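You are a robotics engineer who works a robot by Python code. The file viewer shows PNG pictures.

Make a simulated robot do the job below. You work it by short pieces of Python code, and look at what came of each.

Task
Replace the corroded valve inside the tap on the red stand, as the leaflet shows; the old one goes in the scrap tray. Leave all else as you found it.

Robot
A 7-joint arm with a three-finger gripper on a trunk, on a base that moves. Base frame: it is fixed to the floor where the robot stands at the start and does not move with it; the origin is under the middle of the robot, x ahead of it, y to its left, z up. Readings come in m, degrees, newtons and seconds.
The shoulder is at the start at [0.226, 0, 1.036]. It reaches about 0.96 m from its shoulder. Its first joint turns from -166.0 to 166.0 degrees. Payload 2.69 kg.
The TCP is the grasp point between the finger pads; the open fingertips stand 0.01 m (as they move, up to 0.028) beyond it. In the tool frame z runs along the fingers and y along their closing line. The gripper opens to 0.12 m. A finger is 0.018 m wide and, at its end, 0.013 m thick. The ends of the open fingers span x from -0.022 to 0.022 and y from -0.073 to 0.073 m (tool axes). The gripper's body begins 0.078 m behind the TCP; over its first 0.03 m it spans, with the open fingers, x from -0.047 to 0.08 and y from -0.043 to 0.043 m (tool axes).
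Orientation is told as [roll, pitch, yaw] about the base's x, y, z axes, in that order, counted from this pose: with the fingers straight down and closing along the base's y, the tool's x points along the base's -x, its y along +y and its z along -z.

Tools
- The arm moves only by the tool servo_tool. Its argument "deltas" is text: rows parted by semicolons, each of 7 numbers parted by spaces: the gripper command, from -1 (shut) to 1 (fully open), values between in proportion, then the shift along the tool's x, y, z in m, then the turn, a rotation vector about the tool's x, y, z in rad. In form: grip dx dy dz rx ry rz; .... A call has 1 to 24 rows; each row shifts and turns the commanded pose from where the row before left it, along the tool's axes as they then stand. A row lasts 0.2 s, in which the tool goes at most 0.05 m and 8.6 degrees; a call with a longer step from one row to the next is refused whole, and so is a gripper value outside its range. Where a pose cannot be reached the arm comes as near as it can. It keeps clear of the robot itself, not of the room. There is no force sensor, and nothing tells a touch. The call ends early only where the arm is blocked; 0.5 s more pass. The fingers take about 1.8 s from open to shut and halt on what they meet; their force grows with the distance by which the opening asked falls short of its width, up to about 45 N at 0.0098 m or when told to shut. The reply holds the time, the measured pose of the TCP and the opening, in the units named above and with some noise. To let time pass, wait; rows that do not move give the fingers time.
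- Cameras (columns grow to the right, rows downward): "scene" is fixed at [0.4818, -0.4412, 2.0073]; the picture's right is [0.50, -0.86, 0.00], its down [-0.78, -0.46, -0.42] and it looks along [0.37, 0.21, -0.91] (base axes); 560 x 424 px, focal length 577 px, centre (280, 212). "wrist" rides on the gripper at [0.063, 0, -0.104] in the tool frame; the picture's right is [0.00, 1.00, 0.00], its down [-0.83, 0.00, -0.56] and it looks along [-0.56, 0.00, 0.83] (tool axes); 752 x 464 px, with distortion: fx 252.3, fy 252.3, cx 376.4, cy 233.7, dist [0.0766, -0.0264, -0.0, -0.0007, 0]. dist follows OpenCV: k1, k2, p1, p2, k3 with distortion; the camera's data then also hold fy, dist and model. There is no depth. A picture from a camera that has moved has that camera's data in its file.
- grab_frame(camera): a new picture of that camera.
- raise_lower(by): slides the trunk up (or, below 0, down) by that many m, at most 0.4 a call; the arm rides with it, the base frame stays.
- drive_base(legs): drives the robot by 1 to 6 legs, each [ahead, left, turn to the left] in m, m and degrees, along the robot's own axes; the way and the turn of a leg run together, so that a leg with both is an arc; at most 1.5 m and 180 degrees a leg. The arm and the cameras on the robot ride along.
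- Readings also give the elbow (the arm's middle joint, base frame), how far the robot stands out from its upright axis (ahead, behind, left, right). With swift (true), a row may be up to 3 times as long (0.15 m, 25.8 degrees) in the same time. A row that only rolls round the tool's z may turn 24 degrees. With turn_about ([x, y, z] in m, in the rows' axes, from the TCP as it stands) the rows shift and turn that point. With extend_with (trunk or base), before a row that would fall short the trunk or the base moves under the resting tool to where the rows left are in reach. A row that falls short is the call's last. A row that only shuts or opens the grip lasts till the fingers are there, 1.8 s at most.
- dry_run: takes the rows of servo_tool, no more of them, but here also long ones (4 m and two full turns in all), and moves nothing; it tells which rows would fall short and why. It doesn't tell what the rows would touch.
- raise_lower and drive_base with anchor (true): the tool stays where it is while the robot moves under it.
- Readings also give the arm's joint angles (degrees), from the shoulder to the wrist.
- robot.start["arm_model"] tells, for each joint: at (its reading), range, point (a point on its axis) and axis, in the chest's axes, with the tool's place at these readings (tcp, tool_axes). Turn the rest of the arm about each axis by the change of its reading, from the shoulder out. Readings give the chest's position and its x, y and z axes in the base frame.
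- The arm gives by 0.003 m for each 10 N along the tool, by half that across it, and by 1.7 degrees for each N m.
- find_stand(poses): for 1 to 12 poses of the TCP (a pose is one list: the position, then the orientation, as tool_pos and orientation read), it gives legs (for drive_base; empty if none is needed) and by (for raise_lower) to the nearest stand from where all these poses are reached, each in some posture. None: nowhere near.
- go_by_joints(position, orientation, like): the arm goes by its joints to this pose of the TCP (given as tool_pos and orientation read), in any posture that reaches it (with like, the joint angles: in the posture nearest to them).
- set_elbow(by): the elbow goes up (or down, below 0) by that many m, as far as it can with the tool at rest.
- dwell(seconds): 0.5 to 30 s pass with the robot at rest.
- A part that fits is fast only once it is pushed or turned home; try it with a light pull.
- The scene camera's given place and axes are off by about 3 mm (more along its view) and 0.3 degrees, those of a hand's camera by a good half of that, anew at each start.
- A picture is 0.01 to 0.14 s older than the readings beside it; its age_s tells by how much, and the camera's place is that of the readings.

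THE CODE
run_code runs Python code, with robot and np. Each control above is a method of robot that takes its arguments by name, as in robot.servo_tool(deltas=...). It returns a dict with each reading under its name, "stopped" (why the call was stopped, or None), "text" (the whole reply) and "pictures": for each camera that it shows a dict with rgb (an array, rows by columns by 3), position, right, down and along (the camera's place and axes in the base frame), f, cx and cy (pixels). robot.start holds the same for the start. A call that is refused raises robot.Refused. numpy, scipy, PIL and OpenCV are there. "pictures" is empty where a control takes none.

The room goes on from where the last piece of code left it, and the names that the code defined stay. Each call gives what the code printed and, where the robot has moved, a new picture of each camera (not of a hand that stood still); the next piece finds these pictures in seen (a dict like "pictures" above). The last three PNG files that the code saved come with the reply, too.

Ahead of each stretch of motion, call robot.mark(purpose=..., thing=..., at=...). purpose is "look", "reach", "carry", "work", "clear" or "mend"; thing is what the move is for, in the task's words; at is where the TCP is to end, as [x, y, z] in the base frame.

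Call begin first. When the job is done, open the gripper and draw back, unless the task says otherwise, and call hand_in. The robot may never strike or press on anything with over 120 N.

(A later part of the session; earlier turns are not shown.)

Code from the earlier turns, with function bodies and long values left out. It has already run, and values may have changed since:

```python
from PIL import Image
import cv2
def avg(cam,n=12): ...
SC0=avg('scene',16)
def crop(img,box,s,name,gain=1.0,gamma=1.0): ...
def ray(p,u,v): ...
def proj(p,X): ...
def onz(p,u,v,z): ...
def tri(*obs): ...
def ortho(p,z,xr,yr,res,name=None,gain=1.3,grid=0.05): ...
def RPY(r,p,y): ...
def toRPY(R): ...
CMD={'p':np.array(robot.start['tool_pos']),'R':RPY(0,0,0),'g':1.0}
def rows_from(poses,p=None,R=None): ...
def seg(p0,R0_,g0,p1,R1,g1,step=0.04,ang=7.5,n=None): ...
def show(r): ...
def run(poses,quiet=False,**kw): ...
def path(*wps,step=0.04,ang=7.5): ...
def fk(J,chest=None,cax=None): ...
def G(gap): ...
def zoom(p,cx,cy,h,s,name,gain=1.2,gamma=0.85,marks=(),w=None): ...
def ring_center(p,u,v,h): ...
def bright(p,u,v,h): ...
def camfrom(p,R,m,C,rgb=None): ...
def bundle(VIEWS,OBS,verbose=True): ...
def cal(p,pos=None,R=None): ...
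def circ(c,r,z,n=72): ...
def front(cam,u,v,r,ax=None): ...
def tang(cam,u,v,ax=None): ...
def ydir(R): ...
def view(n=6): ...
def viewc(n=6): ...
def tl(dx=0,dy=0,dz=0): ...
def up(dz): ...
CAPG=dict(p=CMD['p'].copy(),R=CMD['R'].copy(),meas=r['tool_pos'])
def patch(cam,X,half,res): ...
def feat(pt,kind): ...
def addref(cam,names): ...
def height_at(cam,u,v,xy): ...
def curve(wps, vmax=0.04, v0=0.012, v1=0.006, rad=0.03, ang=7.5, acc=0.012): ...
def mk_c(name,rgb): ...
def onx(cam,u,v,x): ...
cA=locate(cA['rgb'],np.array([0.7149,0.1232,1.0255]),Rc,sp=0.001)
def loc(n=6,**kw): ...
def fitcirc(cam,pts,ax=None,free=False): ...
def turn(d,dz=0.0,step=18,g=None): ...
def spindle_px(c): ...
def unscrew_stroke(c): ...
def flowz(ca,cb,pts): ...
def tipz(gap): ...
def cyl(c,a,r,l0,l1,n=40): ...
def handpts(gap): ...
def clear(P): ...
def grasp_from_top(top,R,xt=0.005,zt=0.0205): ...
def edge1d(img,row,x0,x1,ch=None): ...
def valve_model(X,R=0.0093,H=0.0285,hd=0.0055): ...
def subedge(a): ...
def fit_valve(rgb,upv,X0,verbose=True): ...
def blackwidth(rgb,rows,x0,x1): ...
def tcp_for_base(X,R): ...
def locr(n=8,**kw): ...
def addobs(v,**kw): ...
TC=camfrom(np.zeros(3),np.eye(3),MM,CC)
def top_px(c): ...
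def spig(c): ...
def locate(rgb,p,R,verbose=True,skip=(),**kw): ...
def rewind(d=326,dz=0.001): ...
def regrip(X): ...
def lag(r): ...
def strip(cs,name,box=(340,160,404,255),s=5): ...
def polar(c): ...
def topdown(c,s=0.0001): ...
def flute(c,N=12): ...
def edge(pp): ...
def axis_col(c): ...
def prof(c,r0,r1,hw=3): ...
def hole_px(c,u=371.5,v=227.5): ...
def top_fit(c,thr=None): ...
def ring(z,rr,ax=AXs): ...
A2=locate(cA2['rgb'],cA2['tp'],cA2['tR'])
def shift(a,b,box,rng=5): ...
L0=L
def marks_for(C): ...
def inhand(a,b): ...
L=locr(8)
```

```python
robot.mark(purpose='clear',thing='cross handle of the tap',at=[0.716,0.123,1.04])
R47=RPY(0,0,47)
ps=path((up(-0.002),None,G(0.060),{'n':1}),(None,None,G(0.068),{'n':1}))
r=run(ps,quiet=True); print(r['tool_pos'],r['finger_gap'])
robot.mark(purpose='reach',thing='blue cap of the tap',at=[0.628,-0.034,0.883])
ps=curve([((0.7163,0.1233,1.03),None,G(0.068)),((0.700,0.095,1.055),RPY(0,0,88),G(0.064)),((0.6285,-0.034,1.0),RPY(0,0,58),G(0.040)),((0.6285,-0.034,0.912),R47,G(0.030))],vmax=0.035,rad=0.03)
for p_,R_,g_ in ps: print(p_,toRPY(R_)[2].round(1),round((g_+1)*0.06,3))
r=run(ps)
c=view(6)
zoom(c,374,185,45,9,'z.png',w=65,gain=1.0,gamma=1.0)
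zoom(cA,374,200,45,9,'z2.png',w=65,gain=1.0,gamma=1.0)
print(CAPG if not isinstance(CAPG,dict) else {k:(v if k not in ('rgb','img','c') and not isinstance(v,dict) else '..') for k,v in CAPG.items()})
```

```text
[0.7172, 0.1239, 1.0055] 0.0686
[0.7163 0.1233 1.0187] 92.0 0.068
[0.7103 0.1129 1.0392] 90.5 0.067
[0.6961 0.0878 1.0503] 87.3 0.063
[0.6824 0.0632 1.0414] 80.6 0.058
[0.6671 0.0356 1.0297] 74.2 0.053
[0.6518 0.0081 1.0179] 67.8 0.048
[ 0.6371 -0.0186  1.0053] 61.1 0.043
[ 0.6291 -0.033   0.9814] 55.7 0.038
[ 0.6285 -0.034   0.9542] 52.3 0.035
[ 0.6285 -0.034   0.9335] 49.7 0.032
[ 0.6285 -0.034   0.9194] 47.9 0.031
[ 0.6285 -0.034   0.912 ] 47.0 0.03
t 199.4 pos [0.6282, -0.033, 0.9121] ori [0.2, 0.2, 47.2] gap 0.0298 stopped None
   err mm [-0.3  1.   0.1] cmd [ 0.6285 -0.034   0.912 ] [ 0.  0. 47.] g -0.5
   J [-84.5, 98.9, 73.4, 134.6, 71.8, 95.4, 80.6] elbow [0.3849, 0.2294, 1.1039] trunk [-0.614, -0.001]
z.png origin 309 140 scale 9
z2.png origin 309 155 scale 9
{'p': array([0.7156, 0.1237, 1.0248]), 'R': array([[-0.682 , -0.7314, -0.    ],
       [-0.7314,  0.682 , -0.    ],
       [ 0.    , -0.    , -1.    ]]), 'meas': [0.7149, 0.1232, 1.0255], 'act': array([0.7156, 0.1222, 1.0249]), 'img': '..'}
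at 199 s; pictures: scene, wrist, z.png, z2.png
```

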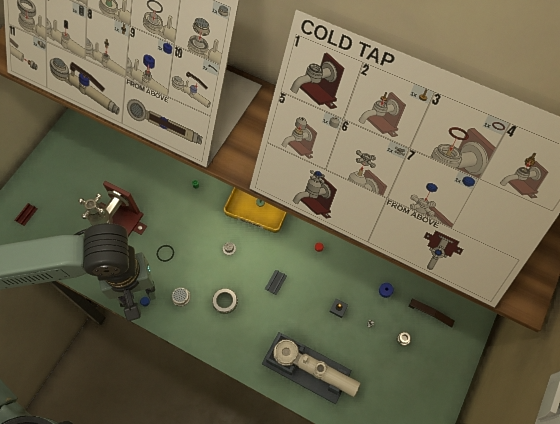

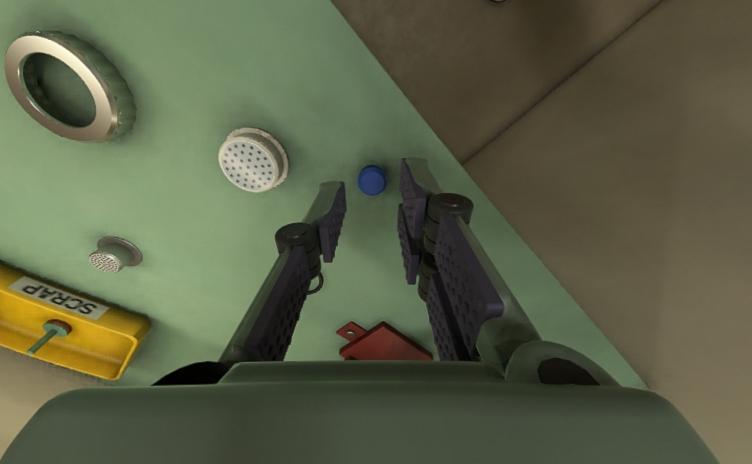

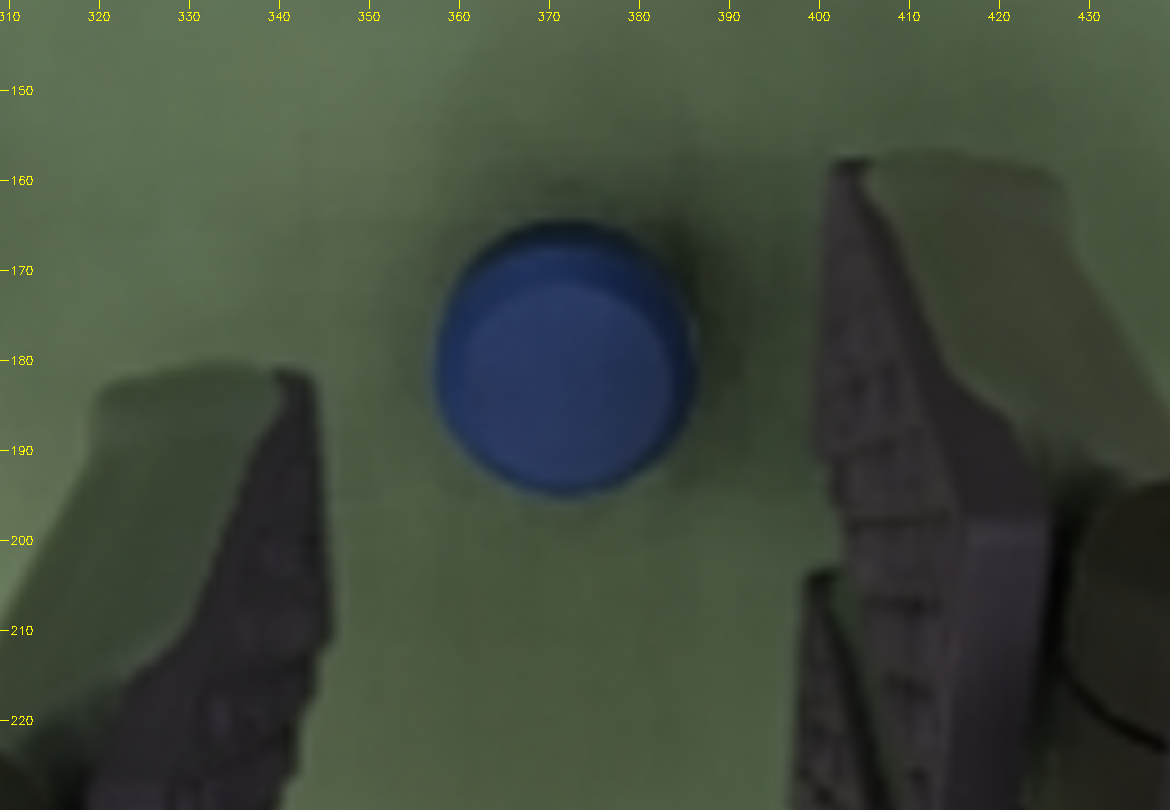

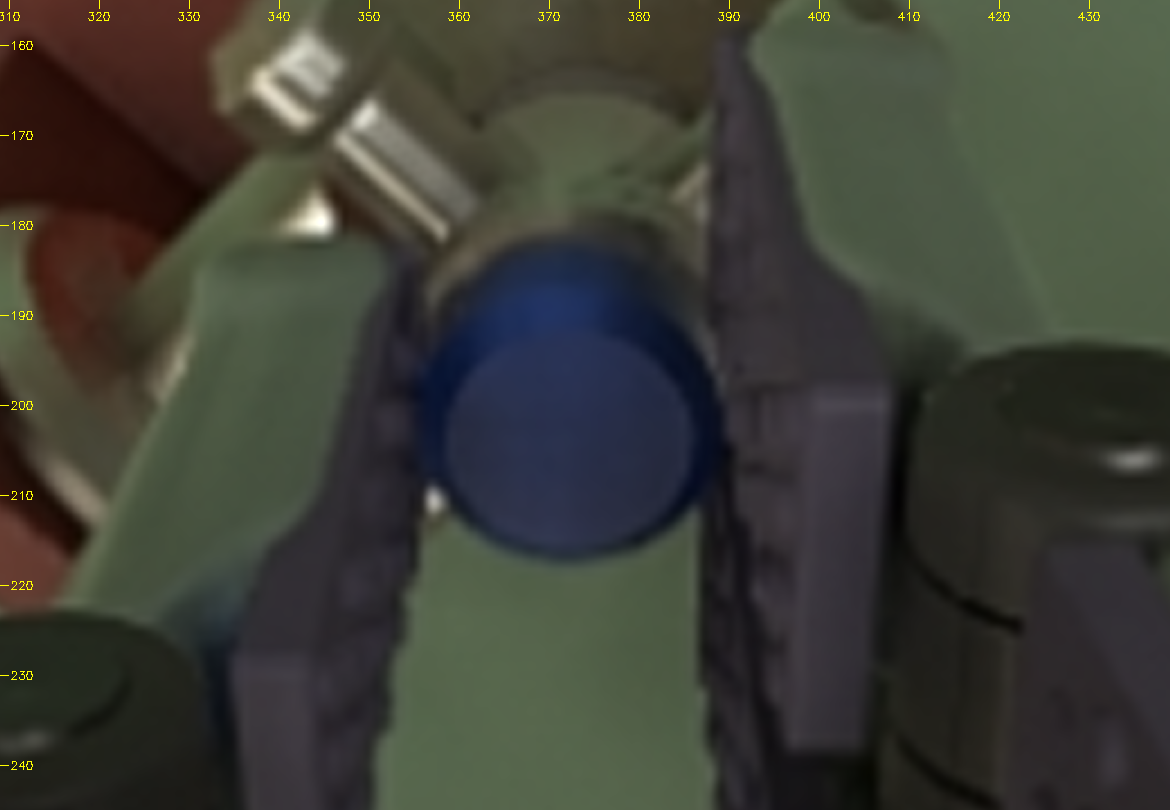

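```python
h0=onz(TC,372.2,203.7,0.0217); print('orig in hand',h0)
for zt in [0.050,0.051,0.052]: print(onz(TC,371.7,182.6,zt))
h1=onz(TC,371.7,182.6,0.051); d=h1-h0; print(d)
CMD['p']=np.array(r['tool_pos'])
tg=tl(d[0],d[1],0.0293)
r=run(curve([(tg,None,G(0.027))],vmax=0.014,v0=0.008,v1=0.004))
c=view(6)
zoom(c,374,200,45,9,'z.png',w=65,gain=1.0,gamma=1.0,marks=[(np.array([[372.2,203.7]]),(255,0,255))])
```

```text
orig in hand [-0.0011  0.0001  0.0217]
[-0.0007 -0.0005  0.05  ]
[-0.0011 -0.0006  0.051 ]
[-0.0015 -0.0006  0.052 ]
[ 0.     -0.0007  0.0293]
t 200.5 pos [0.6266, -0.0349, 0.8833] ori [0.1, 0.2, 46.8] gap 0.0267 stopped None
   err mm [-2.0887 -1.413   0.5   ] cmd [ 0.6287 -0.0335  0.8828] [ 0.  0. 47.] g -0.55
   J [-84.5, 97.9, 77.7, 136.1, 75.5, 92.9, 80.6] elbow [0.3834, 0.2325, 1.0949] trunk [-0.614, -0.001]
z.png origin 309 155 scale 9
at 200 s; pictures: scene, wrist, z.png
```

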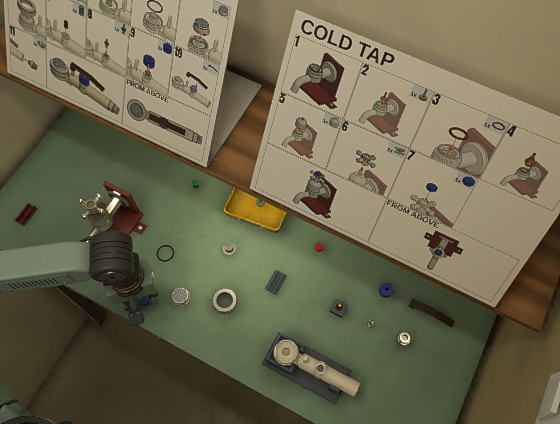

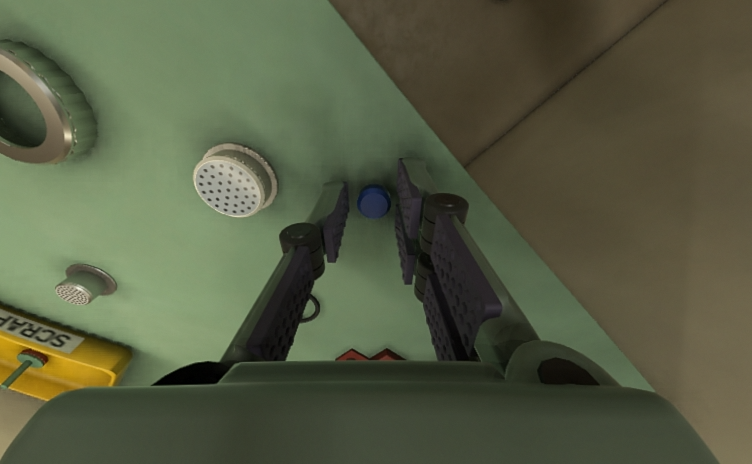

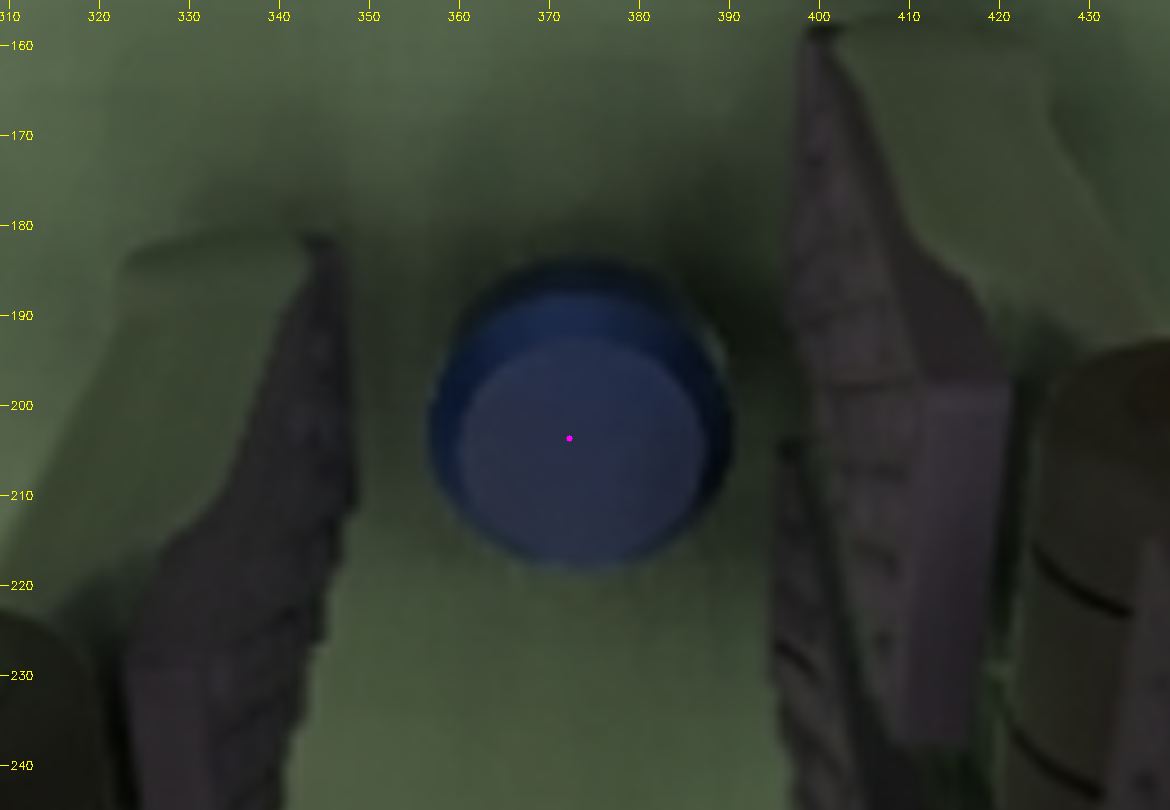

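```python
r=run(path((tl(-0.0005,0.0005,0),None,G(0.022),{'n':1}),(None,None,G(0.010),{'n':1})))
c=view(6); cC1=c
zoom(c,374,200,45,9,'z.png',w=65,gain=1.3,gamma=0.9,marks=[(np.array([[372.2,203.7]]),(255,0,255))])
A1=locate(cA['rgb'],CAPG['act'],CAPG['R']); print(A1['tp'],toRPY(A1['tR']))
print(onz(A1,372.2,203.7,1.004))
```

```text
t 202.1 pos [0.6262, -0.033, 0.8827] ori [0.0, 0.2, 46.9] gap 0.0183 stopped None
   err mm [-2.4641 -0.2197 -0.1   ] cmd [ 0.6287 -0.0328  0.8828] [ 0.  0. 47.] g -0.833
   J [-84.9, 97.8, 77.7, 136.0, 75.5, 92.9, 80.8] elbow [0.3811, 0.2291, 1.0917] trunk [-0.614, -0.001]
z.png origin 309 155 scale 9
loc [0.7158 0.1224 1.0247] [ 0.08 -0.09 46.99] d mm [ 0.2  0.2 -0.1] [('ear', 1.0, 0.1), ('baseFR', 1.0, 0.1), ('baseBR', 1.0, 0.1), ('topR', 1.0, 0.1), ('green', 0.95, 0.0)]
[0.7158 0.1224 1.0247] [ 0.0768 -0.0854 46.9896]
[0.7161 0.123  1.004 ]
at 202 s; pictures: scene, wrist, z.png
```

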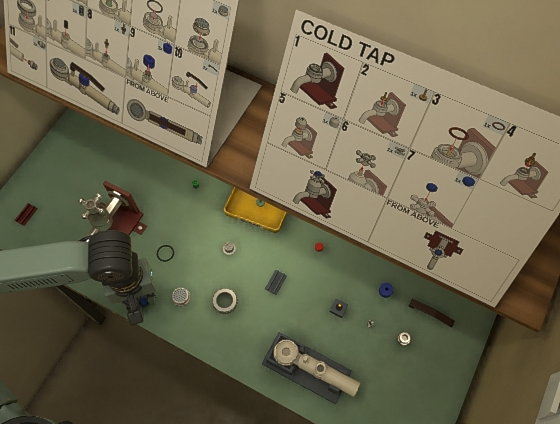

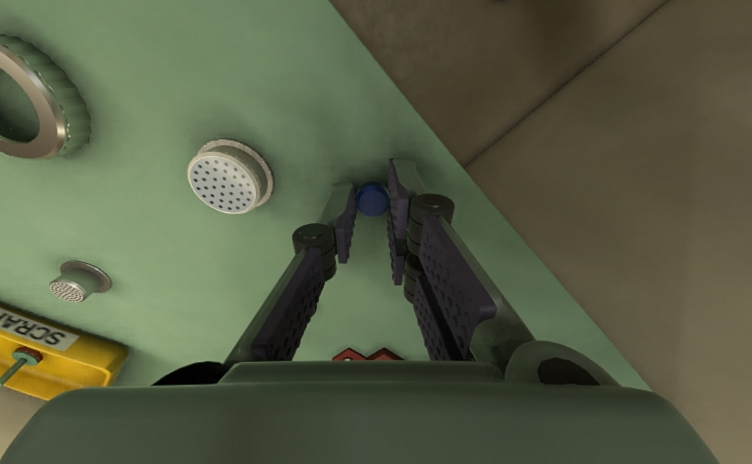

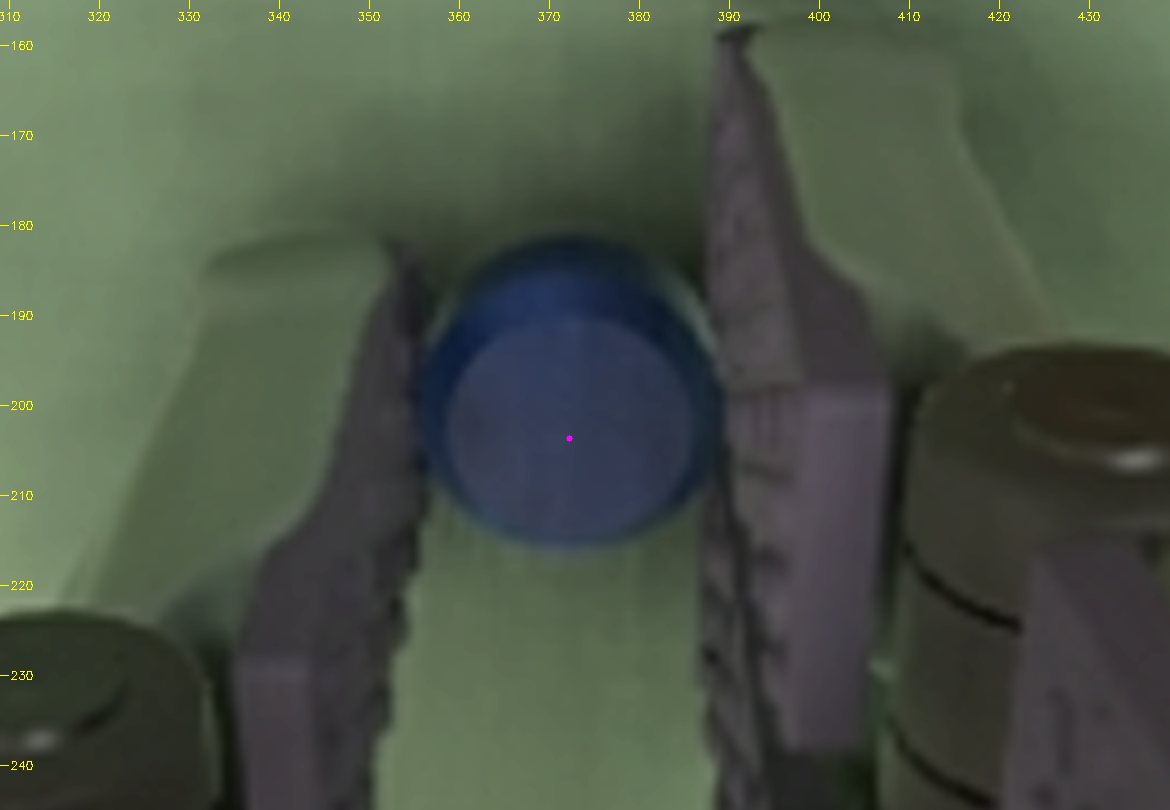

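```python
robot.mark(purpose='carry',thing='blue cap of the tap',at=[0.7163,0.1229,1.025])
CMD['p']=np.array([0.6268,-0.0332,0.8827])
ps=curve([((0.6268,-0.0332,0.95),None,None),((0.668,0.038,1.052),None,None),((0.7163,0.1229,1.052),None,None),((0.7163,0.1229,1.0345),None,None)],vmax=0.035,rad=0.035)
for p_,R_,g_ in ps: print(p_)
r=run(ps)
L=locr(8); print(L['tp'],toRPY(L['tR'])); LC0=L
zoom(L,374,190,45,9,'z.png',w=65,gain=1.3,gamma=0.9,marks=[(np.array([[372.2,203.7]]),(255,0,255)),(proj(L,ring(0.9935,0.0075,(0.7161,0.1232))),(0,255,255))])
```

```text
[ 0.6268 -0.0332  0.8961]
[ 0.6268 -0.0331  0.9204]
[ 0.6302 -0.0273  0.9521]
[ 0.639  -0.0122  0.9801]
[0.6494 0.0058 1.0059]
[0.66   0.0242 1.0314]
[0.6739 0.0485 1.0486]
[0.6898 0.0763 1.052 ]
[0.703  0.0995 1.052 ]
[0.7129 0.117  1.0519]
[0.7163 0.1229 1.0418]
[0.7163 0.1229 1.0345]
t 205.0 pos [0.7183, 0.1221, 1.0355] ori [0.0, 0.2, 46.9] gap 0.0183 stopped None
   err mm [ 2.  -0.8  1. ] cmd [0.7163 0.1229 1.0345] [ 0.  0. 47.] g -0.833
   J [-83.0, 106.8, 69.6, 98.0, 69.5, 107.1, 112.0] elbow [0.3897, 0.2122, 1.1546] trunk [-0.614, -0.001]
loc [0.7184 0.1221 1.0352] [ 0.09  0.17 47.  ] d mm [ 0.1  0.  -0.3] [('ear', 1.0, 0.1), ('baseFR', 1.0, 0.1), ('baseBR', 1.0, 0.0), ('topR', 1.0, 0.1), ('green', 0.96, 0.1)]
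[0.7184 0.1221 1.0352] [ 0.089   0.1656 47.0017]
z.png origin 309 145 scale 9
at 205 s; pictures: scene, wrist, z.png
```

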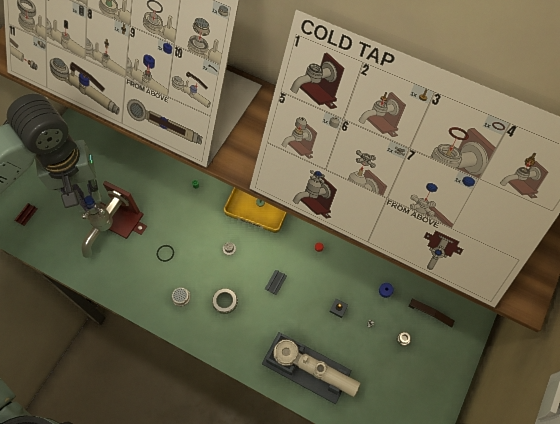

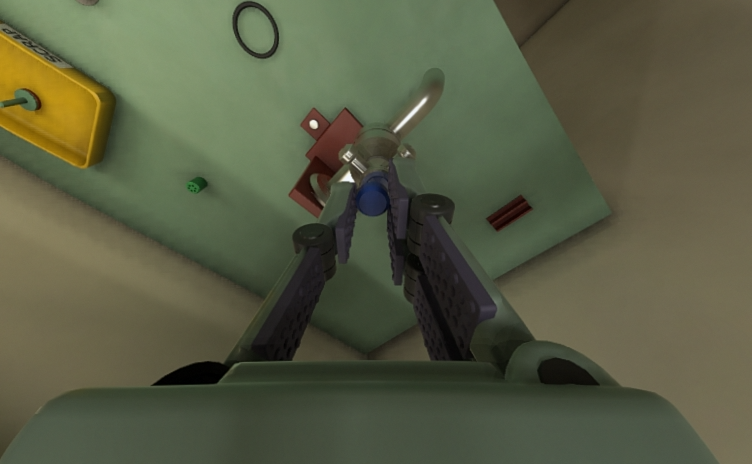

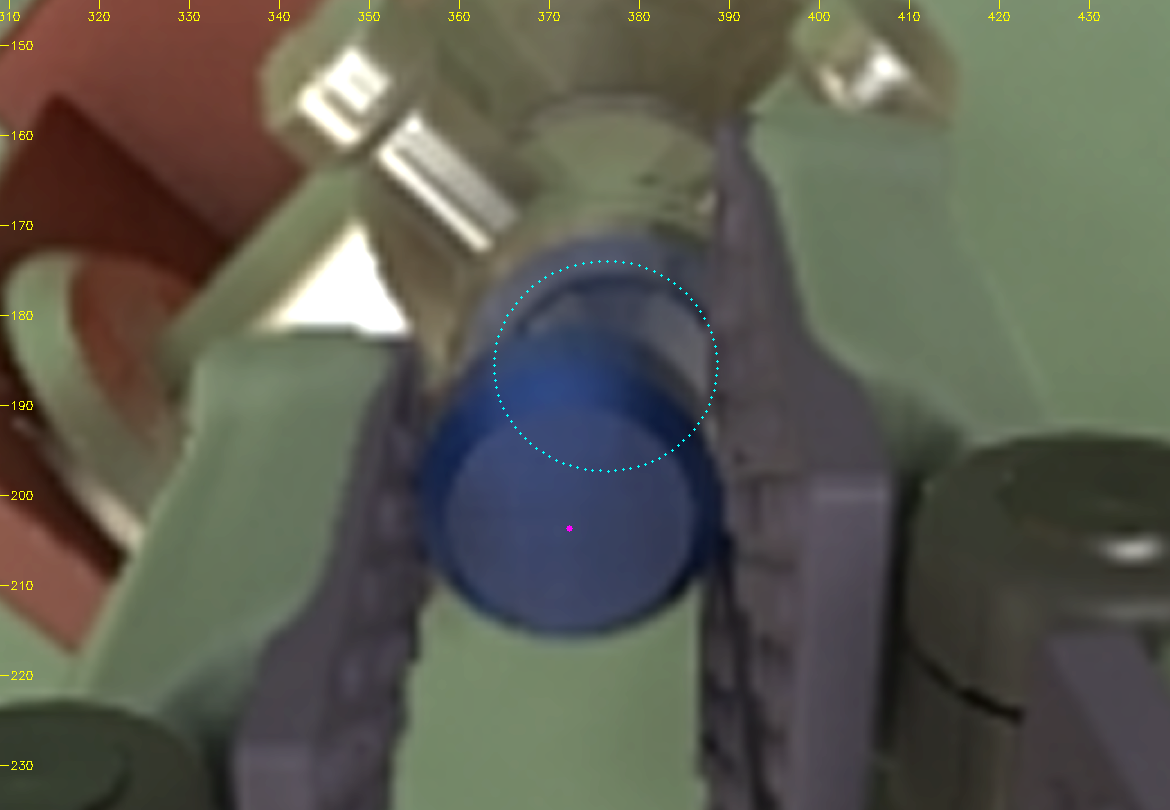

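```python
for nm,C,px in [('orig',A1,[(342,165.0),(349.8,168.3),(358,181)]),('now',L,[(347,155.5),(354.3,158.5),(363,171.7)])]:
    print(nm,[onz(C,u,v,0.992) for u,v in px])
ax2=(0.7161,0.1232)
def mk(C,ax): return [(proj(C,ring(0.9955,0.0075,ax)),(0,255,255)),(proj(C,ring(0.9955,0.0105,ax)),(255,0,255)),(proj(C,ring(0.970,0.0118,ax)),(255,255,0))]
zoom(L,376,175,26,16,'z.png',w=36,gain=1.4,gamma=0.9,marks=mk(L,ax2))
zoom(A1,373,185,26,16,'z2.png',w=36,gain=1.4,gamma=0.9,marks=mk(A1,ax2))
```

```text
orig [array([0.7165, 0.0995, 0.992 ]), array([0.7147, 0.1036, 0.992 ]), array([0.7166, 0.1117, 0.992 ])]
now [array([0.7163, 0.0989, 0.992 ]), array([0.7145, 0.1029, 0.992 ]), array([0.7162, 0.1118, 0.992 ])]
z.png origin 340 149 scale 16
z2.png origin 337 159 scale 16
at 205 s; pictures: z.png, z2.png
```

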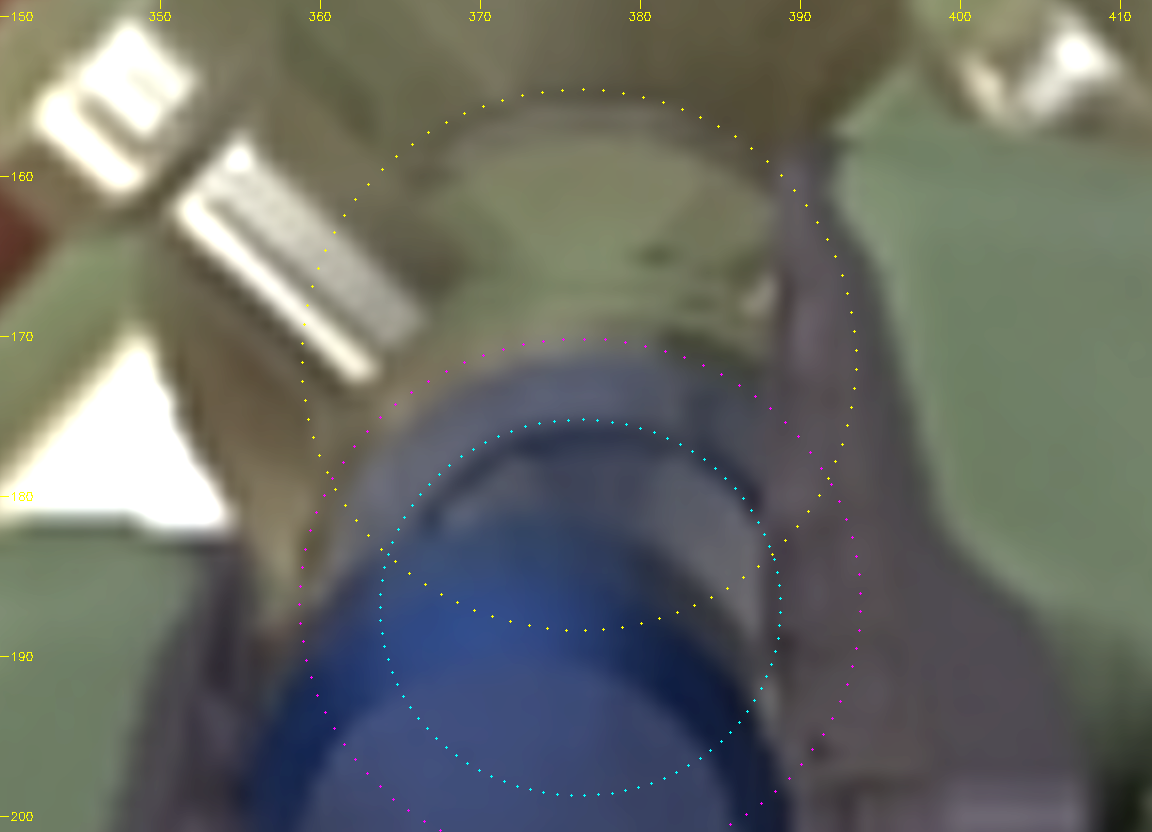

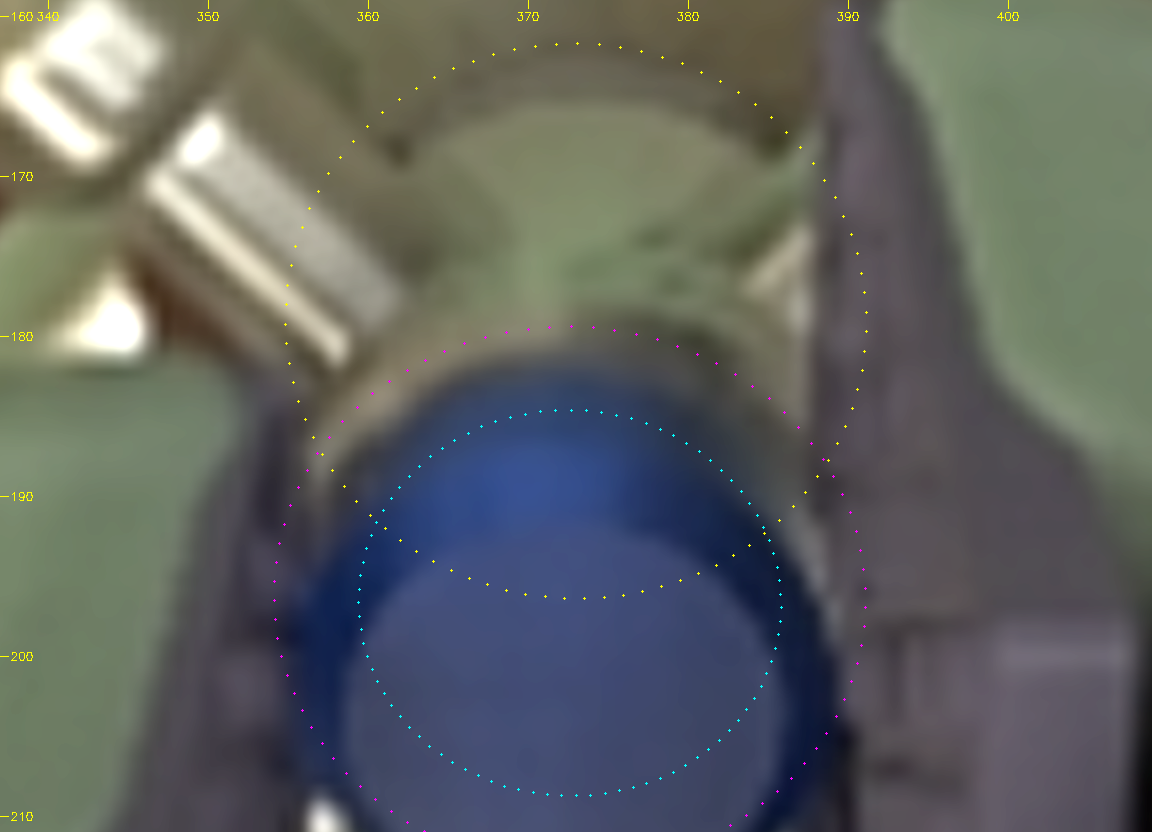

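```python
CMD['p']=L['tp'].copy()
r=run(path(((0.7164,0.1231,1.0308),None,None,{'n':2})))
L=locr(8); print(L['tp'],toRPY(L['tR']))
zoom(L,373,185,26,16,'z.png',w=36,gain=1.4,gamma=0.9,marks=mk(L,ax2))
```

```text
t 206.0 pos [0.716, 0.1232, 1.0311] ori [0.0, 0.2, 46.9] gap 0.0183 stopped None
   err mm [-0.4  0.1  0.3] cmd [0.7164 0.1231 1.0308] [ 0.  0. 47.] g -0.833
   J [-84.2, 108.1, 71.0, 98.7, 68.4, 105.1, 112.6] elbow [0.3847, 0.21, 1.159] trunk [-0.614, -0.001]
loc [0.7158 0.1235 1.031 ] [ 0.09  0.18 47.01] d mm [-0.2  0.3 -0.1] [('ear', 1.0, 0.2), ('baseFR', 1.0, 0.1), ('baseBR', 1.0, 0.1), ('topR', 1.0, 0.0), ('green', 0.96, 0.1)]
[0.7158 0.1235 1.031 ] [ 0.0942  0.1797 47.0111]
z.png origin 337 159 scale 16
at 206 s; pictures: scene, wrist, z.png
```

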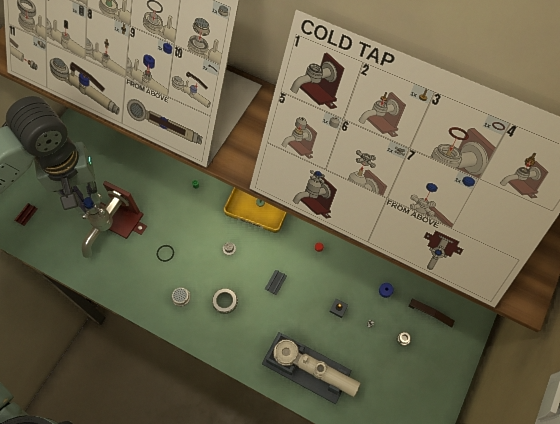

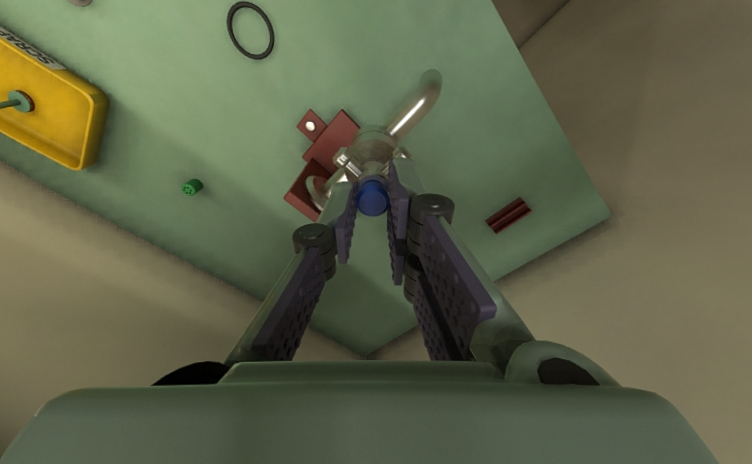

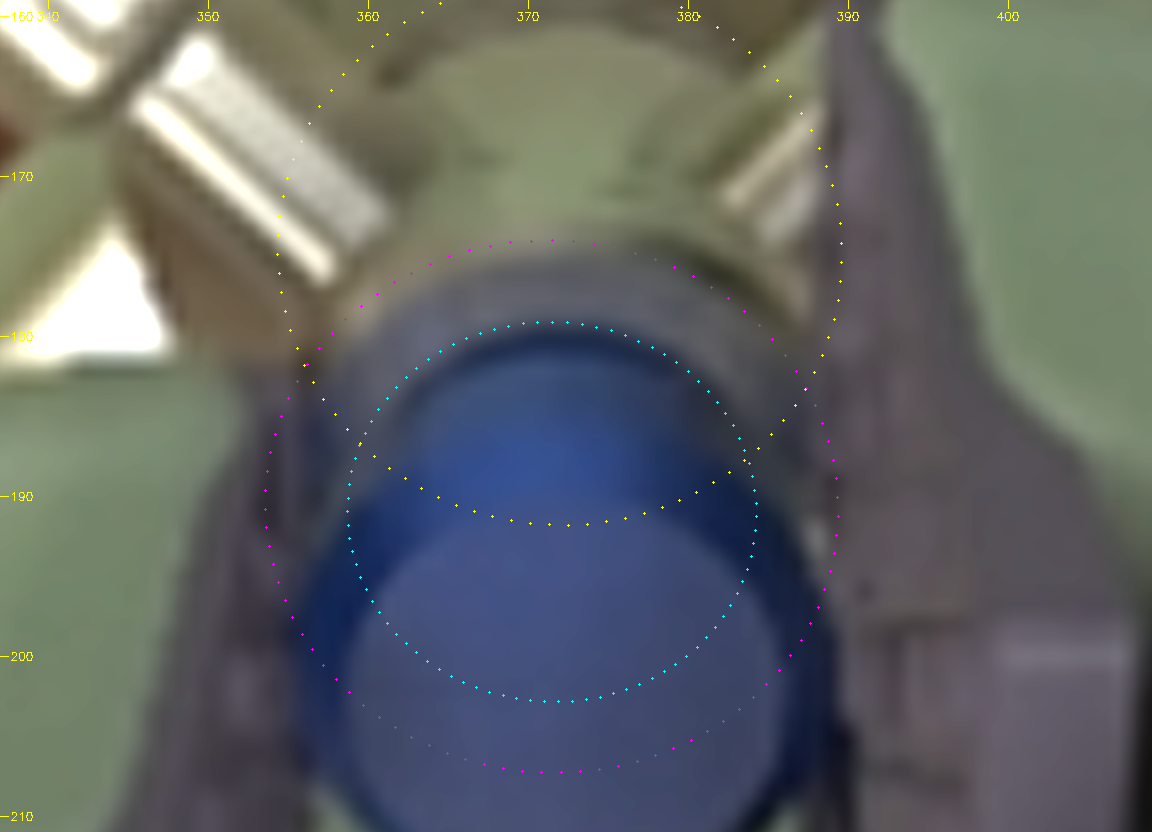

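```python
robot.mark(purpose='work',thing='blue cap of the tap',at=[0.7161,0.1232,1.025])
CMD['p']=L['tp'].copy()
r=run(path(((0.7160,0.1233,1.0255),None,None,{'n':2}),((0.7160,0.1233,1.0195),None,None,{'n':2}),(None,None,None,{'n':1})))
L=locr(8); print(L['tp'],toRPY(L['tR']))
print('cap in hand',shift(LC0,L,(360,190,386,217)),'vs orig',shift(A1,L,(360,190,386,217)),' arm vs orig',shift(A1,L,(337,158,361,181)))
zoom(L,373,190,32,13,'z.png',w=44,gain=1.4,gamma=0.9)
zoom(A1,373,190,32,13,'z2.png',w=44,gain=1.4,gamma=0.9)
```

```text
t 207.1 pos [0.7155, 0.1228, 1.0259] ori [0.0, 0.1, 47.0] gap 0.0183 stopped None
   err mm [-0.5 -0.5  6.4] cmd [0.716  0.1233 1.0195] [ 0.  0. 47.] g -0.833
   J [-84.3, 107.5, 71.4, 99.4, 69.0, 104.6, 112.4] elbow [0.3825, 0.2132, 1.1583] trunk [-0.614, -0.001]
loc [0.7157 0.1232 1.0257] [ 0.04  0.   47.07] d mm [ 0.2  0.4 -0.2] [('ear', 1.0, 0.1), ('baseFR', 1.0, 0.1), ('baseBR', 1.0, 0.1), ('topR', 1.0, 0.1), ('green', 0.95, 0.0)]
[0.7157 0.1232 1.0257] [ 0.0429  0.0048 47.0693]
cap in hand (array([0.   , 0.125]), 0.99) vs orig (array([ 0.125, -1.25 ]), 0.98)  arm vs orig (array([-1.125, -1.   ]), 0.98)
z.png origin 329 158 scale 13
z2.png origin 329 158 scale 13
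at 207 s; pictures: scene, wrist, z.png, z2.png
```

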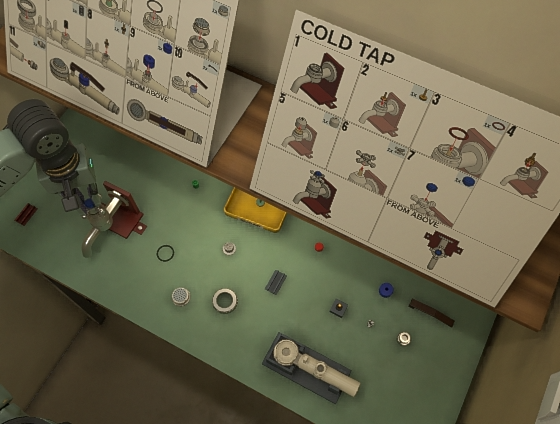

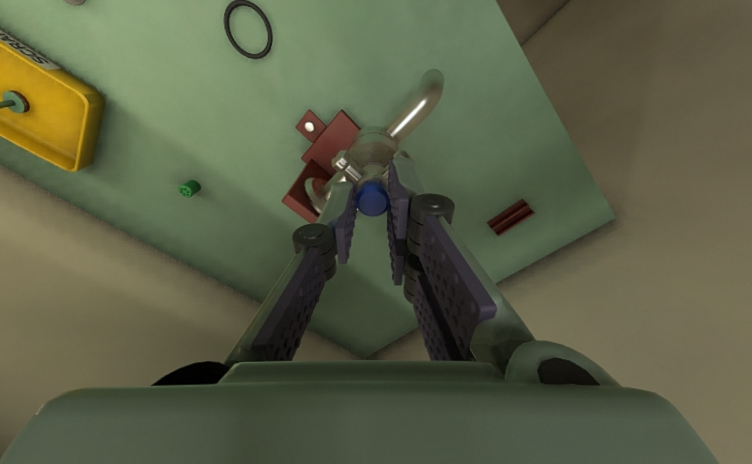

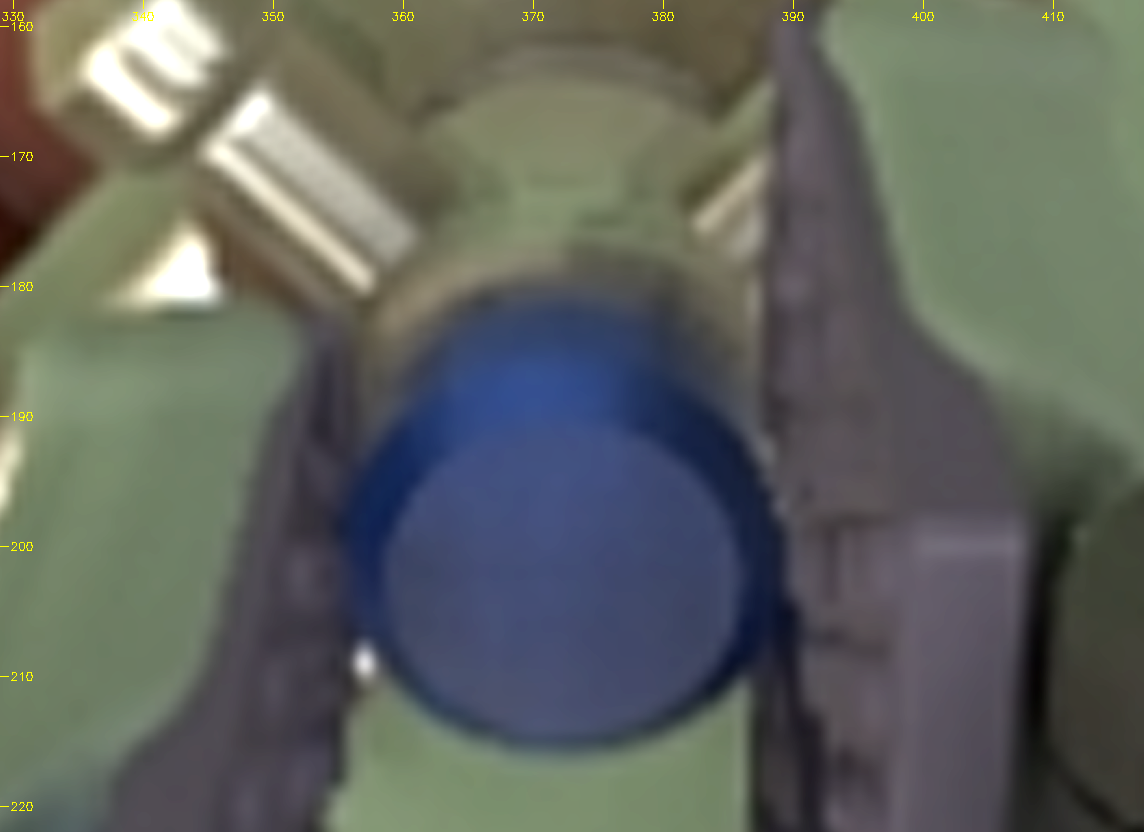

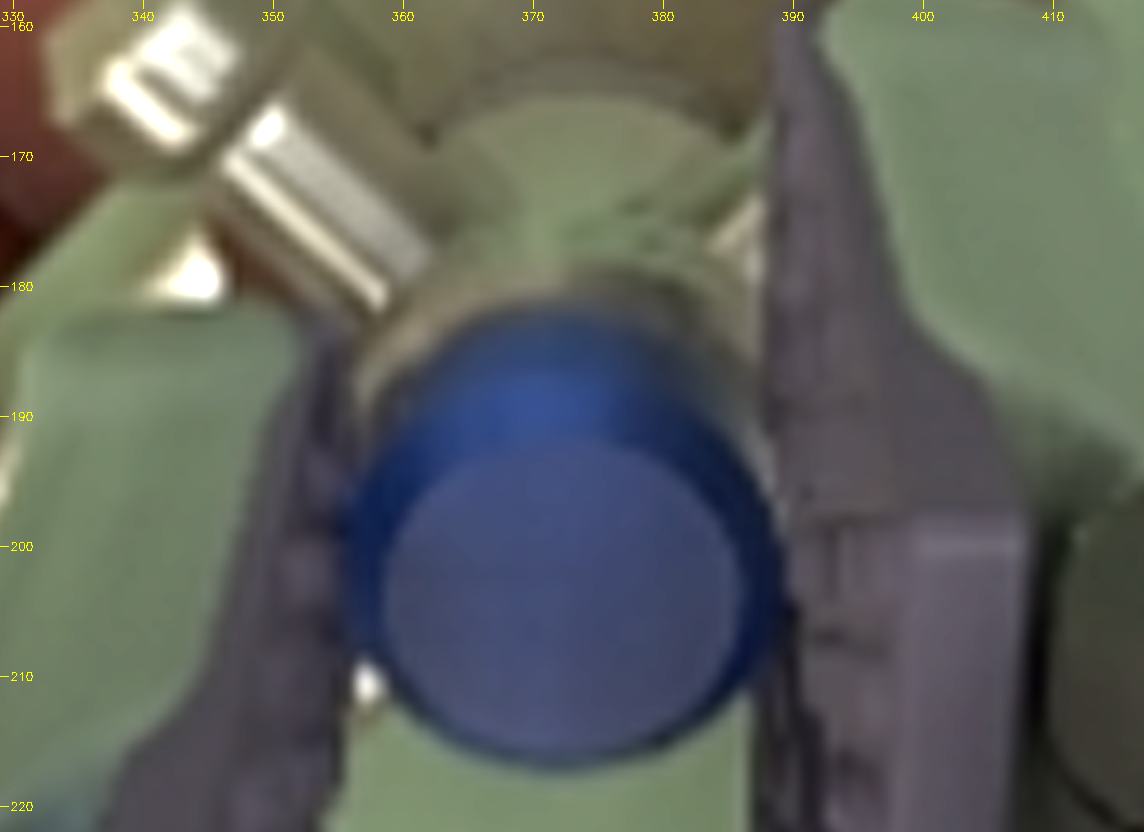

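```python
LP=L
r=run(path(((0.7160,0.1231,1.0163),None,None,{'n':2})))
L=locr(8); print(L['tp'],toRPY(L['tR']))
print('cap in hand',shift(LC0,L,(360,190,386,217)),'vs orig',shift(A1,L,(360,190,386,217)),' arm vs orig',shift(A1,L,(337,158,361,181)),'arm vs before',shift(LP,L,(337,158,361,181)))
```

```text
t 207.8 pos [0.7157, 0.1234, 1.0246] ori [-0.2, -0.3, 47.0] gap 0.0183 stopped None
   err mm [-0.3  0.3  8.3] cmd [0.716  0.1231 1.0163] [ 0.  0. 47.] g -0.833
   J [-84.4, 107.4, 71.4, 99.6, 69.2, 104.4, 112.3] elbow [0.3803, 0.215, 1.1584] trunk [-0.614, -0.001]
loc [0.7158 0.1233 1.0245] [-0.08 -0.21 47.09] d mm [ 0.1 -0.1 -0.1] [('ear', 1.0, 0.1), ('baseFR', 1.0, 0.0), ('baseBR', 1.0, 0.1), ('topR', 1.0, 0.0), ('green', 0.95, 0.1)]
[0.7158 0.1233 1.0245] [-0.077  -0.2097 47.0899]
cap in hand (array([0.   , 0.375]), 0.98) vs orig (array([ 0.125, -1.   ]), 0.98)  arm vs orig (array([-1.125, -1.25 ]), 0.97) arm vs before (array([ 0.   , -0.125]), 0.99)
at 208 s; pictures: scene, wrist
```

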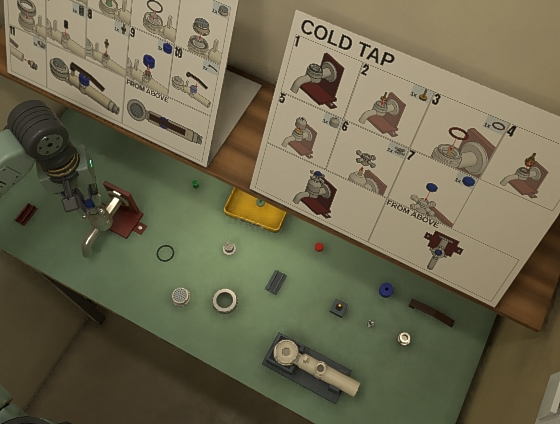

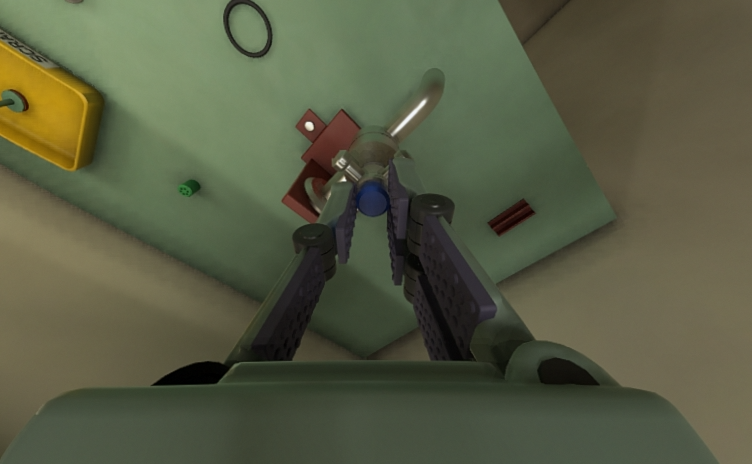

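```python
LP2=L
r=run(path(((0.7159,0.1231,1.0272),None,None,{'n':3})))
L=locr(8); print(L['tp'],toRPY(L['tR']))
print('cap in hand',shift(LC0,L,(360,190,386,217)),'vs orig',shift(A1,L,(360,190,386,217)),' arm vs orig',shift(A1,L,(337,158,361,181)),'arm vs before',shift(LP2,L,(337,158,361,181)))
zoom(L,373,190,32,13,'z.png',w=44,gain=1.4,gamma=0.9)
```

```text
t 208.6 pos [0.7157, 0.1235, 1.0246] ori [0.1, 0.1, 47.0] gap 0.0183 stopped None
   err mm [-0.2  0.4 -2.6] cmd [0.7159 0.1231 1.0272] [ 0.  0. 47.] g -0.833
   J [-84.4, 107.5, 71.3, 99.4, 68.9, 104.7, 112.4] elbow [0.3806, 0.2144, 1.1573] trunk [-0.614, -0.001]
loc [0.716  0.1233 1.0244] [ 0.06  0.14 47.08] d mm [ 0.3 -0.2 -0.2] [('ear', 1.0, 0.1), ('baseFR', 1.0, 0.1), ('baseBR', 1.0, 0.1), ('topR', 1.0, 0.0), ('green', 0.96, 0.1)]
[0.716  0.1233 1.0244] [ 0.0628  0.1379 47.0776]
cap in hand (array([0. , 0.5]), 0.98) vs orig (array([ 0.125, -1.   ]), 0.98)  arm vs orig (array([-1.125, -0.875]), 0.97) arm vs before (array([-0.125,  0.25 ]), 0.99)
z.png origin 329 158 scale 13
at 209 s; pictures: scene, wrist, z.png
```

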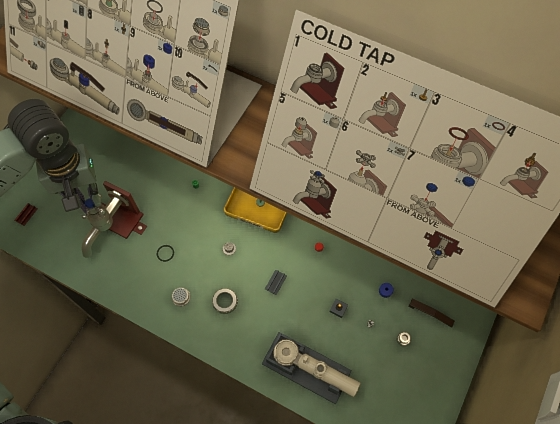

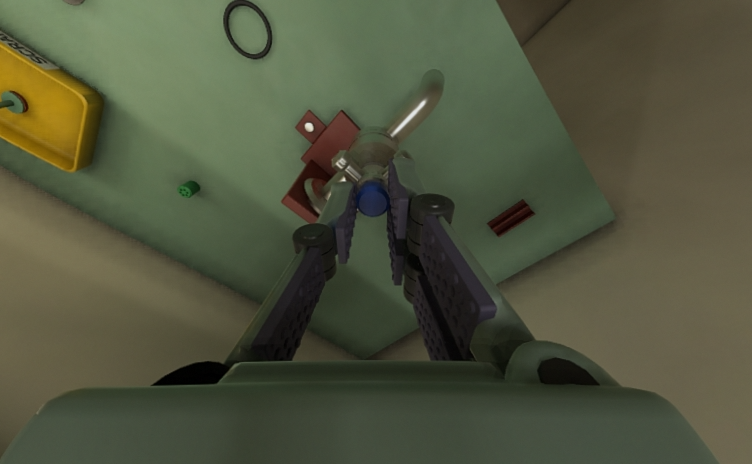

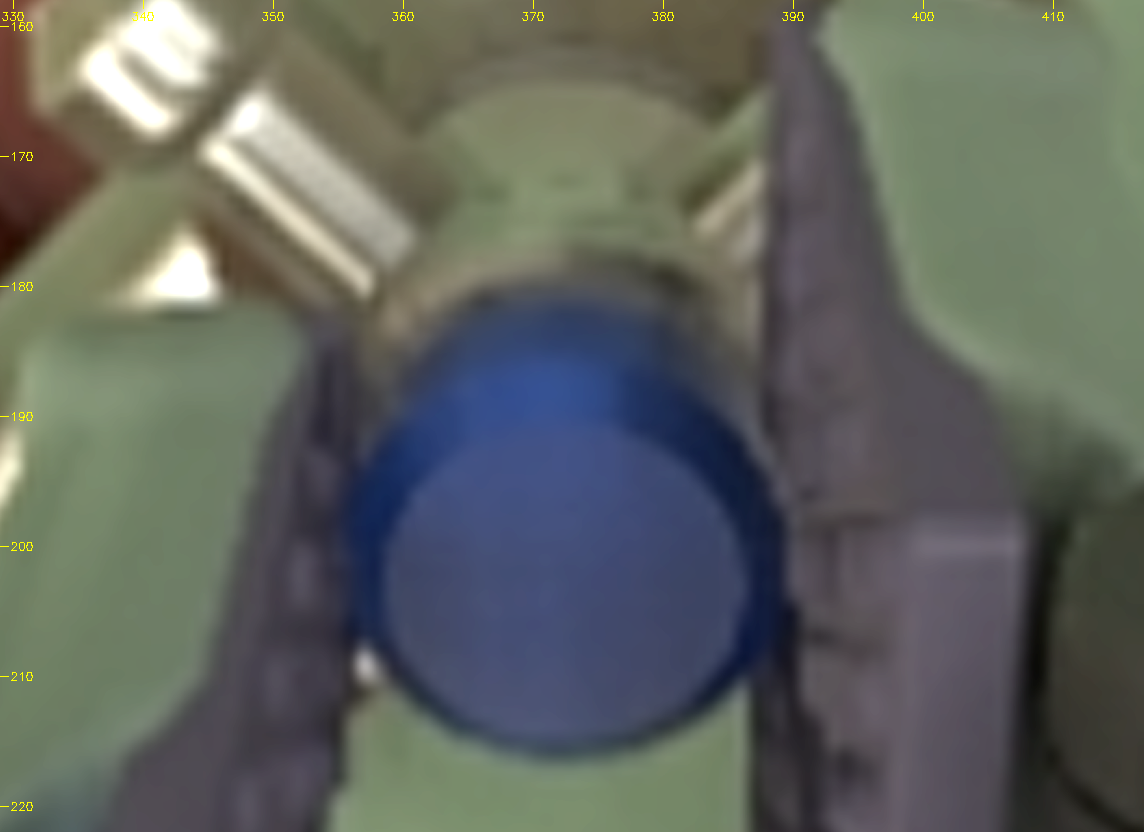

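```python
robot.mark(purpose='clear',thing='blue cap of the tap',at=[0.57,0.10,1.10])
r=run(path((up(-0.002),None,G(0.020),{'n':1}),(None,None,G(0.032),{'n':1})),quiet=True); print(r['tool_pos'],r['finger_gap'])
ps=curve([((0.7159,0.1231,1.085),None,G(0.045)),((0.57,0.10,1.10),None,G(0.10))],vmax=0.035,rad=0.035)
r=run(ps)
c=view(6); Image.fromarray(c['rgb'].astype(np.uint8)).save('w.png')
s=avg('scene',8); S1=s
a0=SC0['rgb'] if isinstance(SC0,dict) else SC0
im=np.vstack([np.asarray(a0).astype(np.uint8)[130:424],s['rgb'].astype(np.uint8)[130:424]])
Image.fromarray(im).resize((1120,1176),Image.LANCZOS).save('s.png')
t0=cv2.resize(np.asarray(a0).astype(np.uint8)[170:270,65:165],None,fx=7,fy=7,interpolation=cv2.INTER_CUBIC); t1=cv2.resize(s['rgb'].astype(np.uint8)[170:270,65:165],None,fx=7,fy=7,interpolation=cv2.INTER_CUBIC)
Image.fromarray(np.hstack([t0,t1])).save('t.png')
```

```text
[0.7156, 0.1234, 1.0248] 0.032
t 211.6 pos [0.5703, 0.1009, 1.1003] ori [0.1, 0.1, 47.0] gap 0.1001 stopped None
   err mm [0.3 0.9 0.3] cmd [0.57 0.1  1.1 ] [ 0.  0. 47.] g 0.667
   J [-104.4, 110.6, 53.1, 114.0, 53.6, 111.8, 109.2] elbow [0.2608, 0.2059, 1.1847] trunk [-0.614, -0.001]
at 212 s; pictures: scene, wrist, w.png, s.png, t.png
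```

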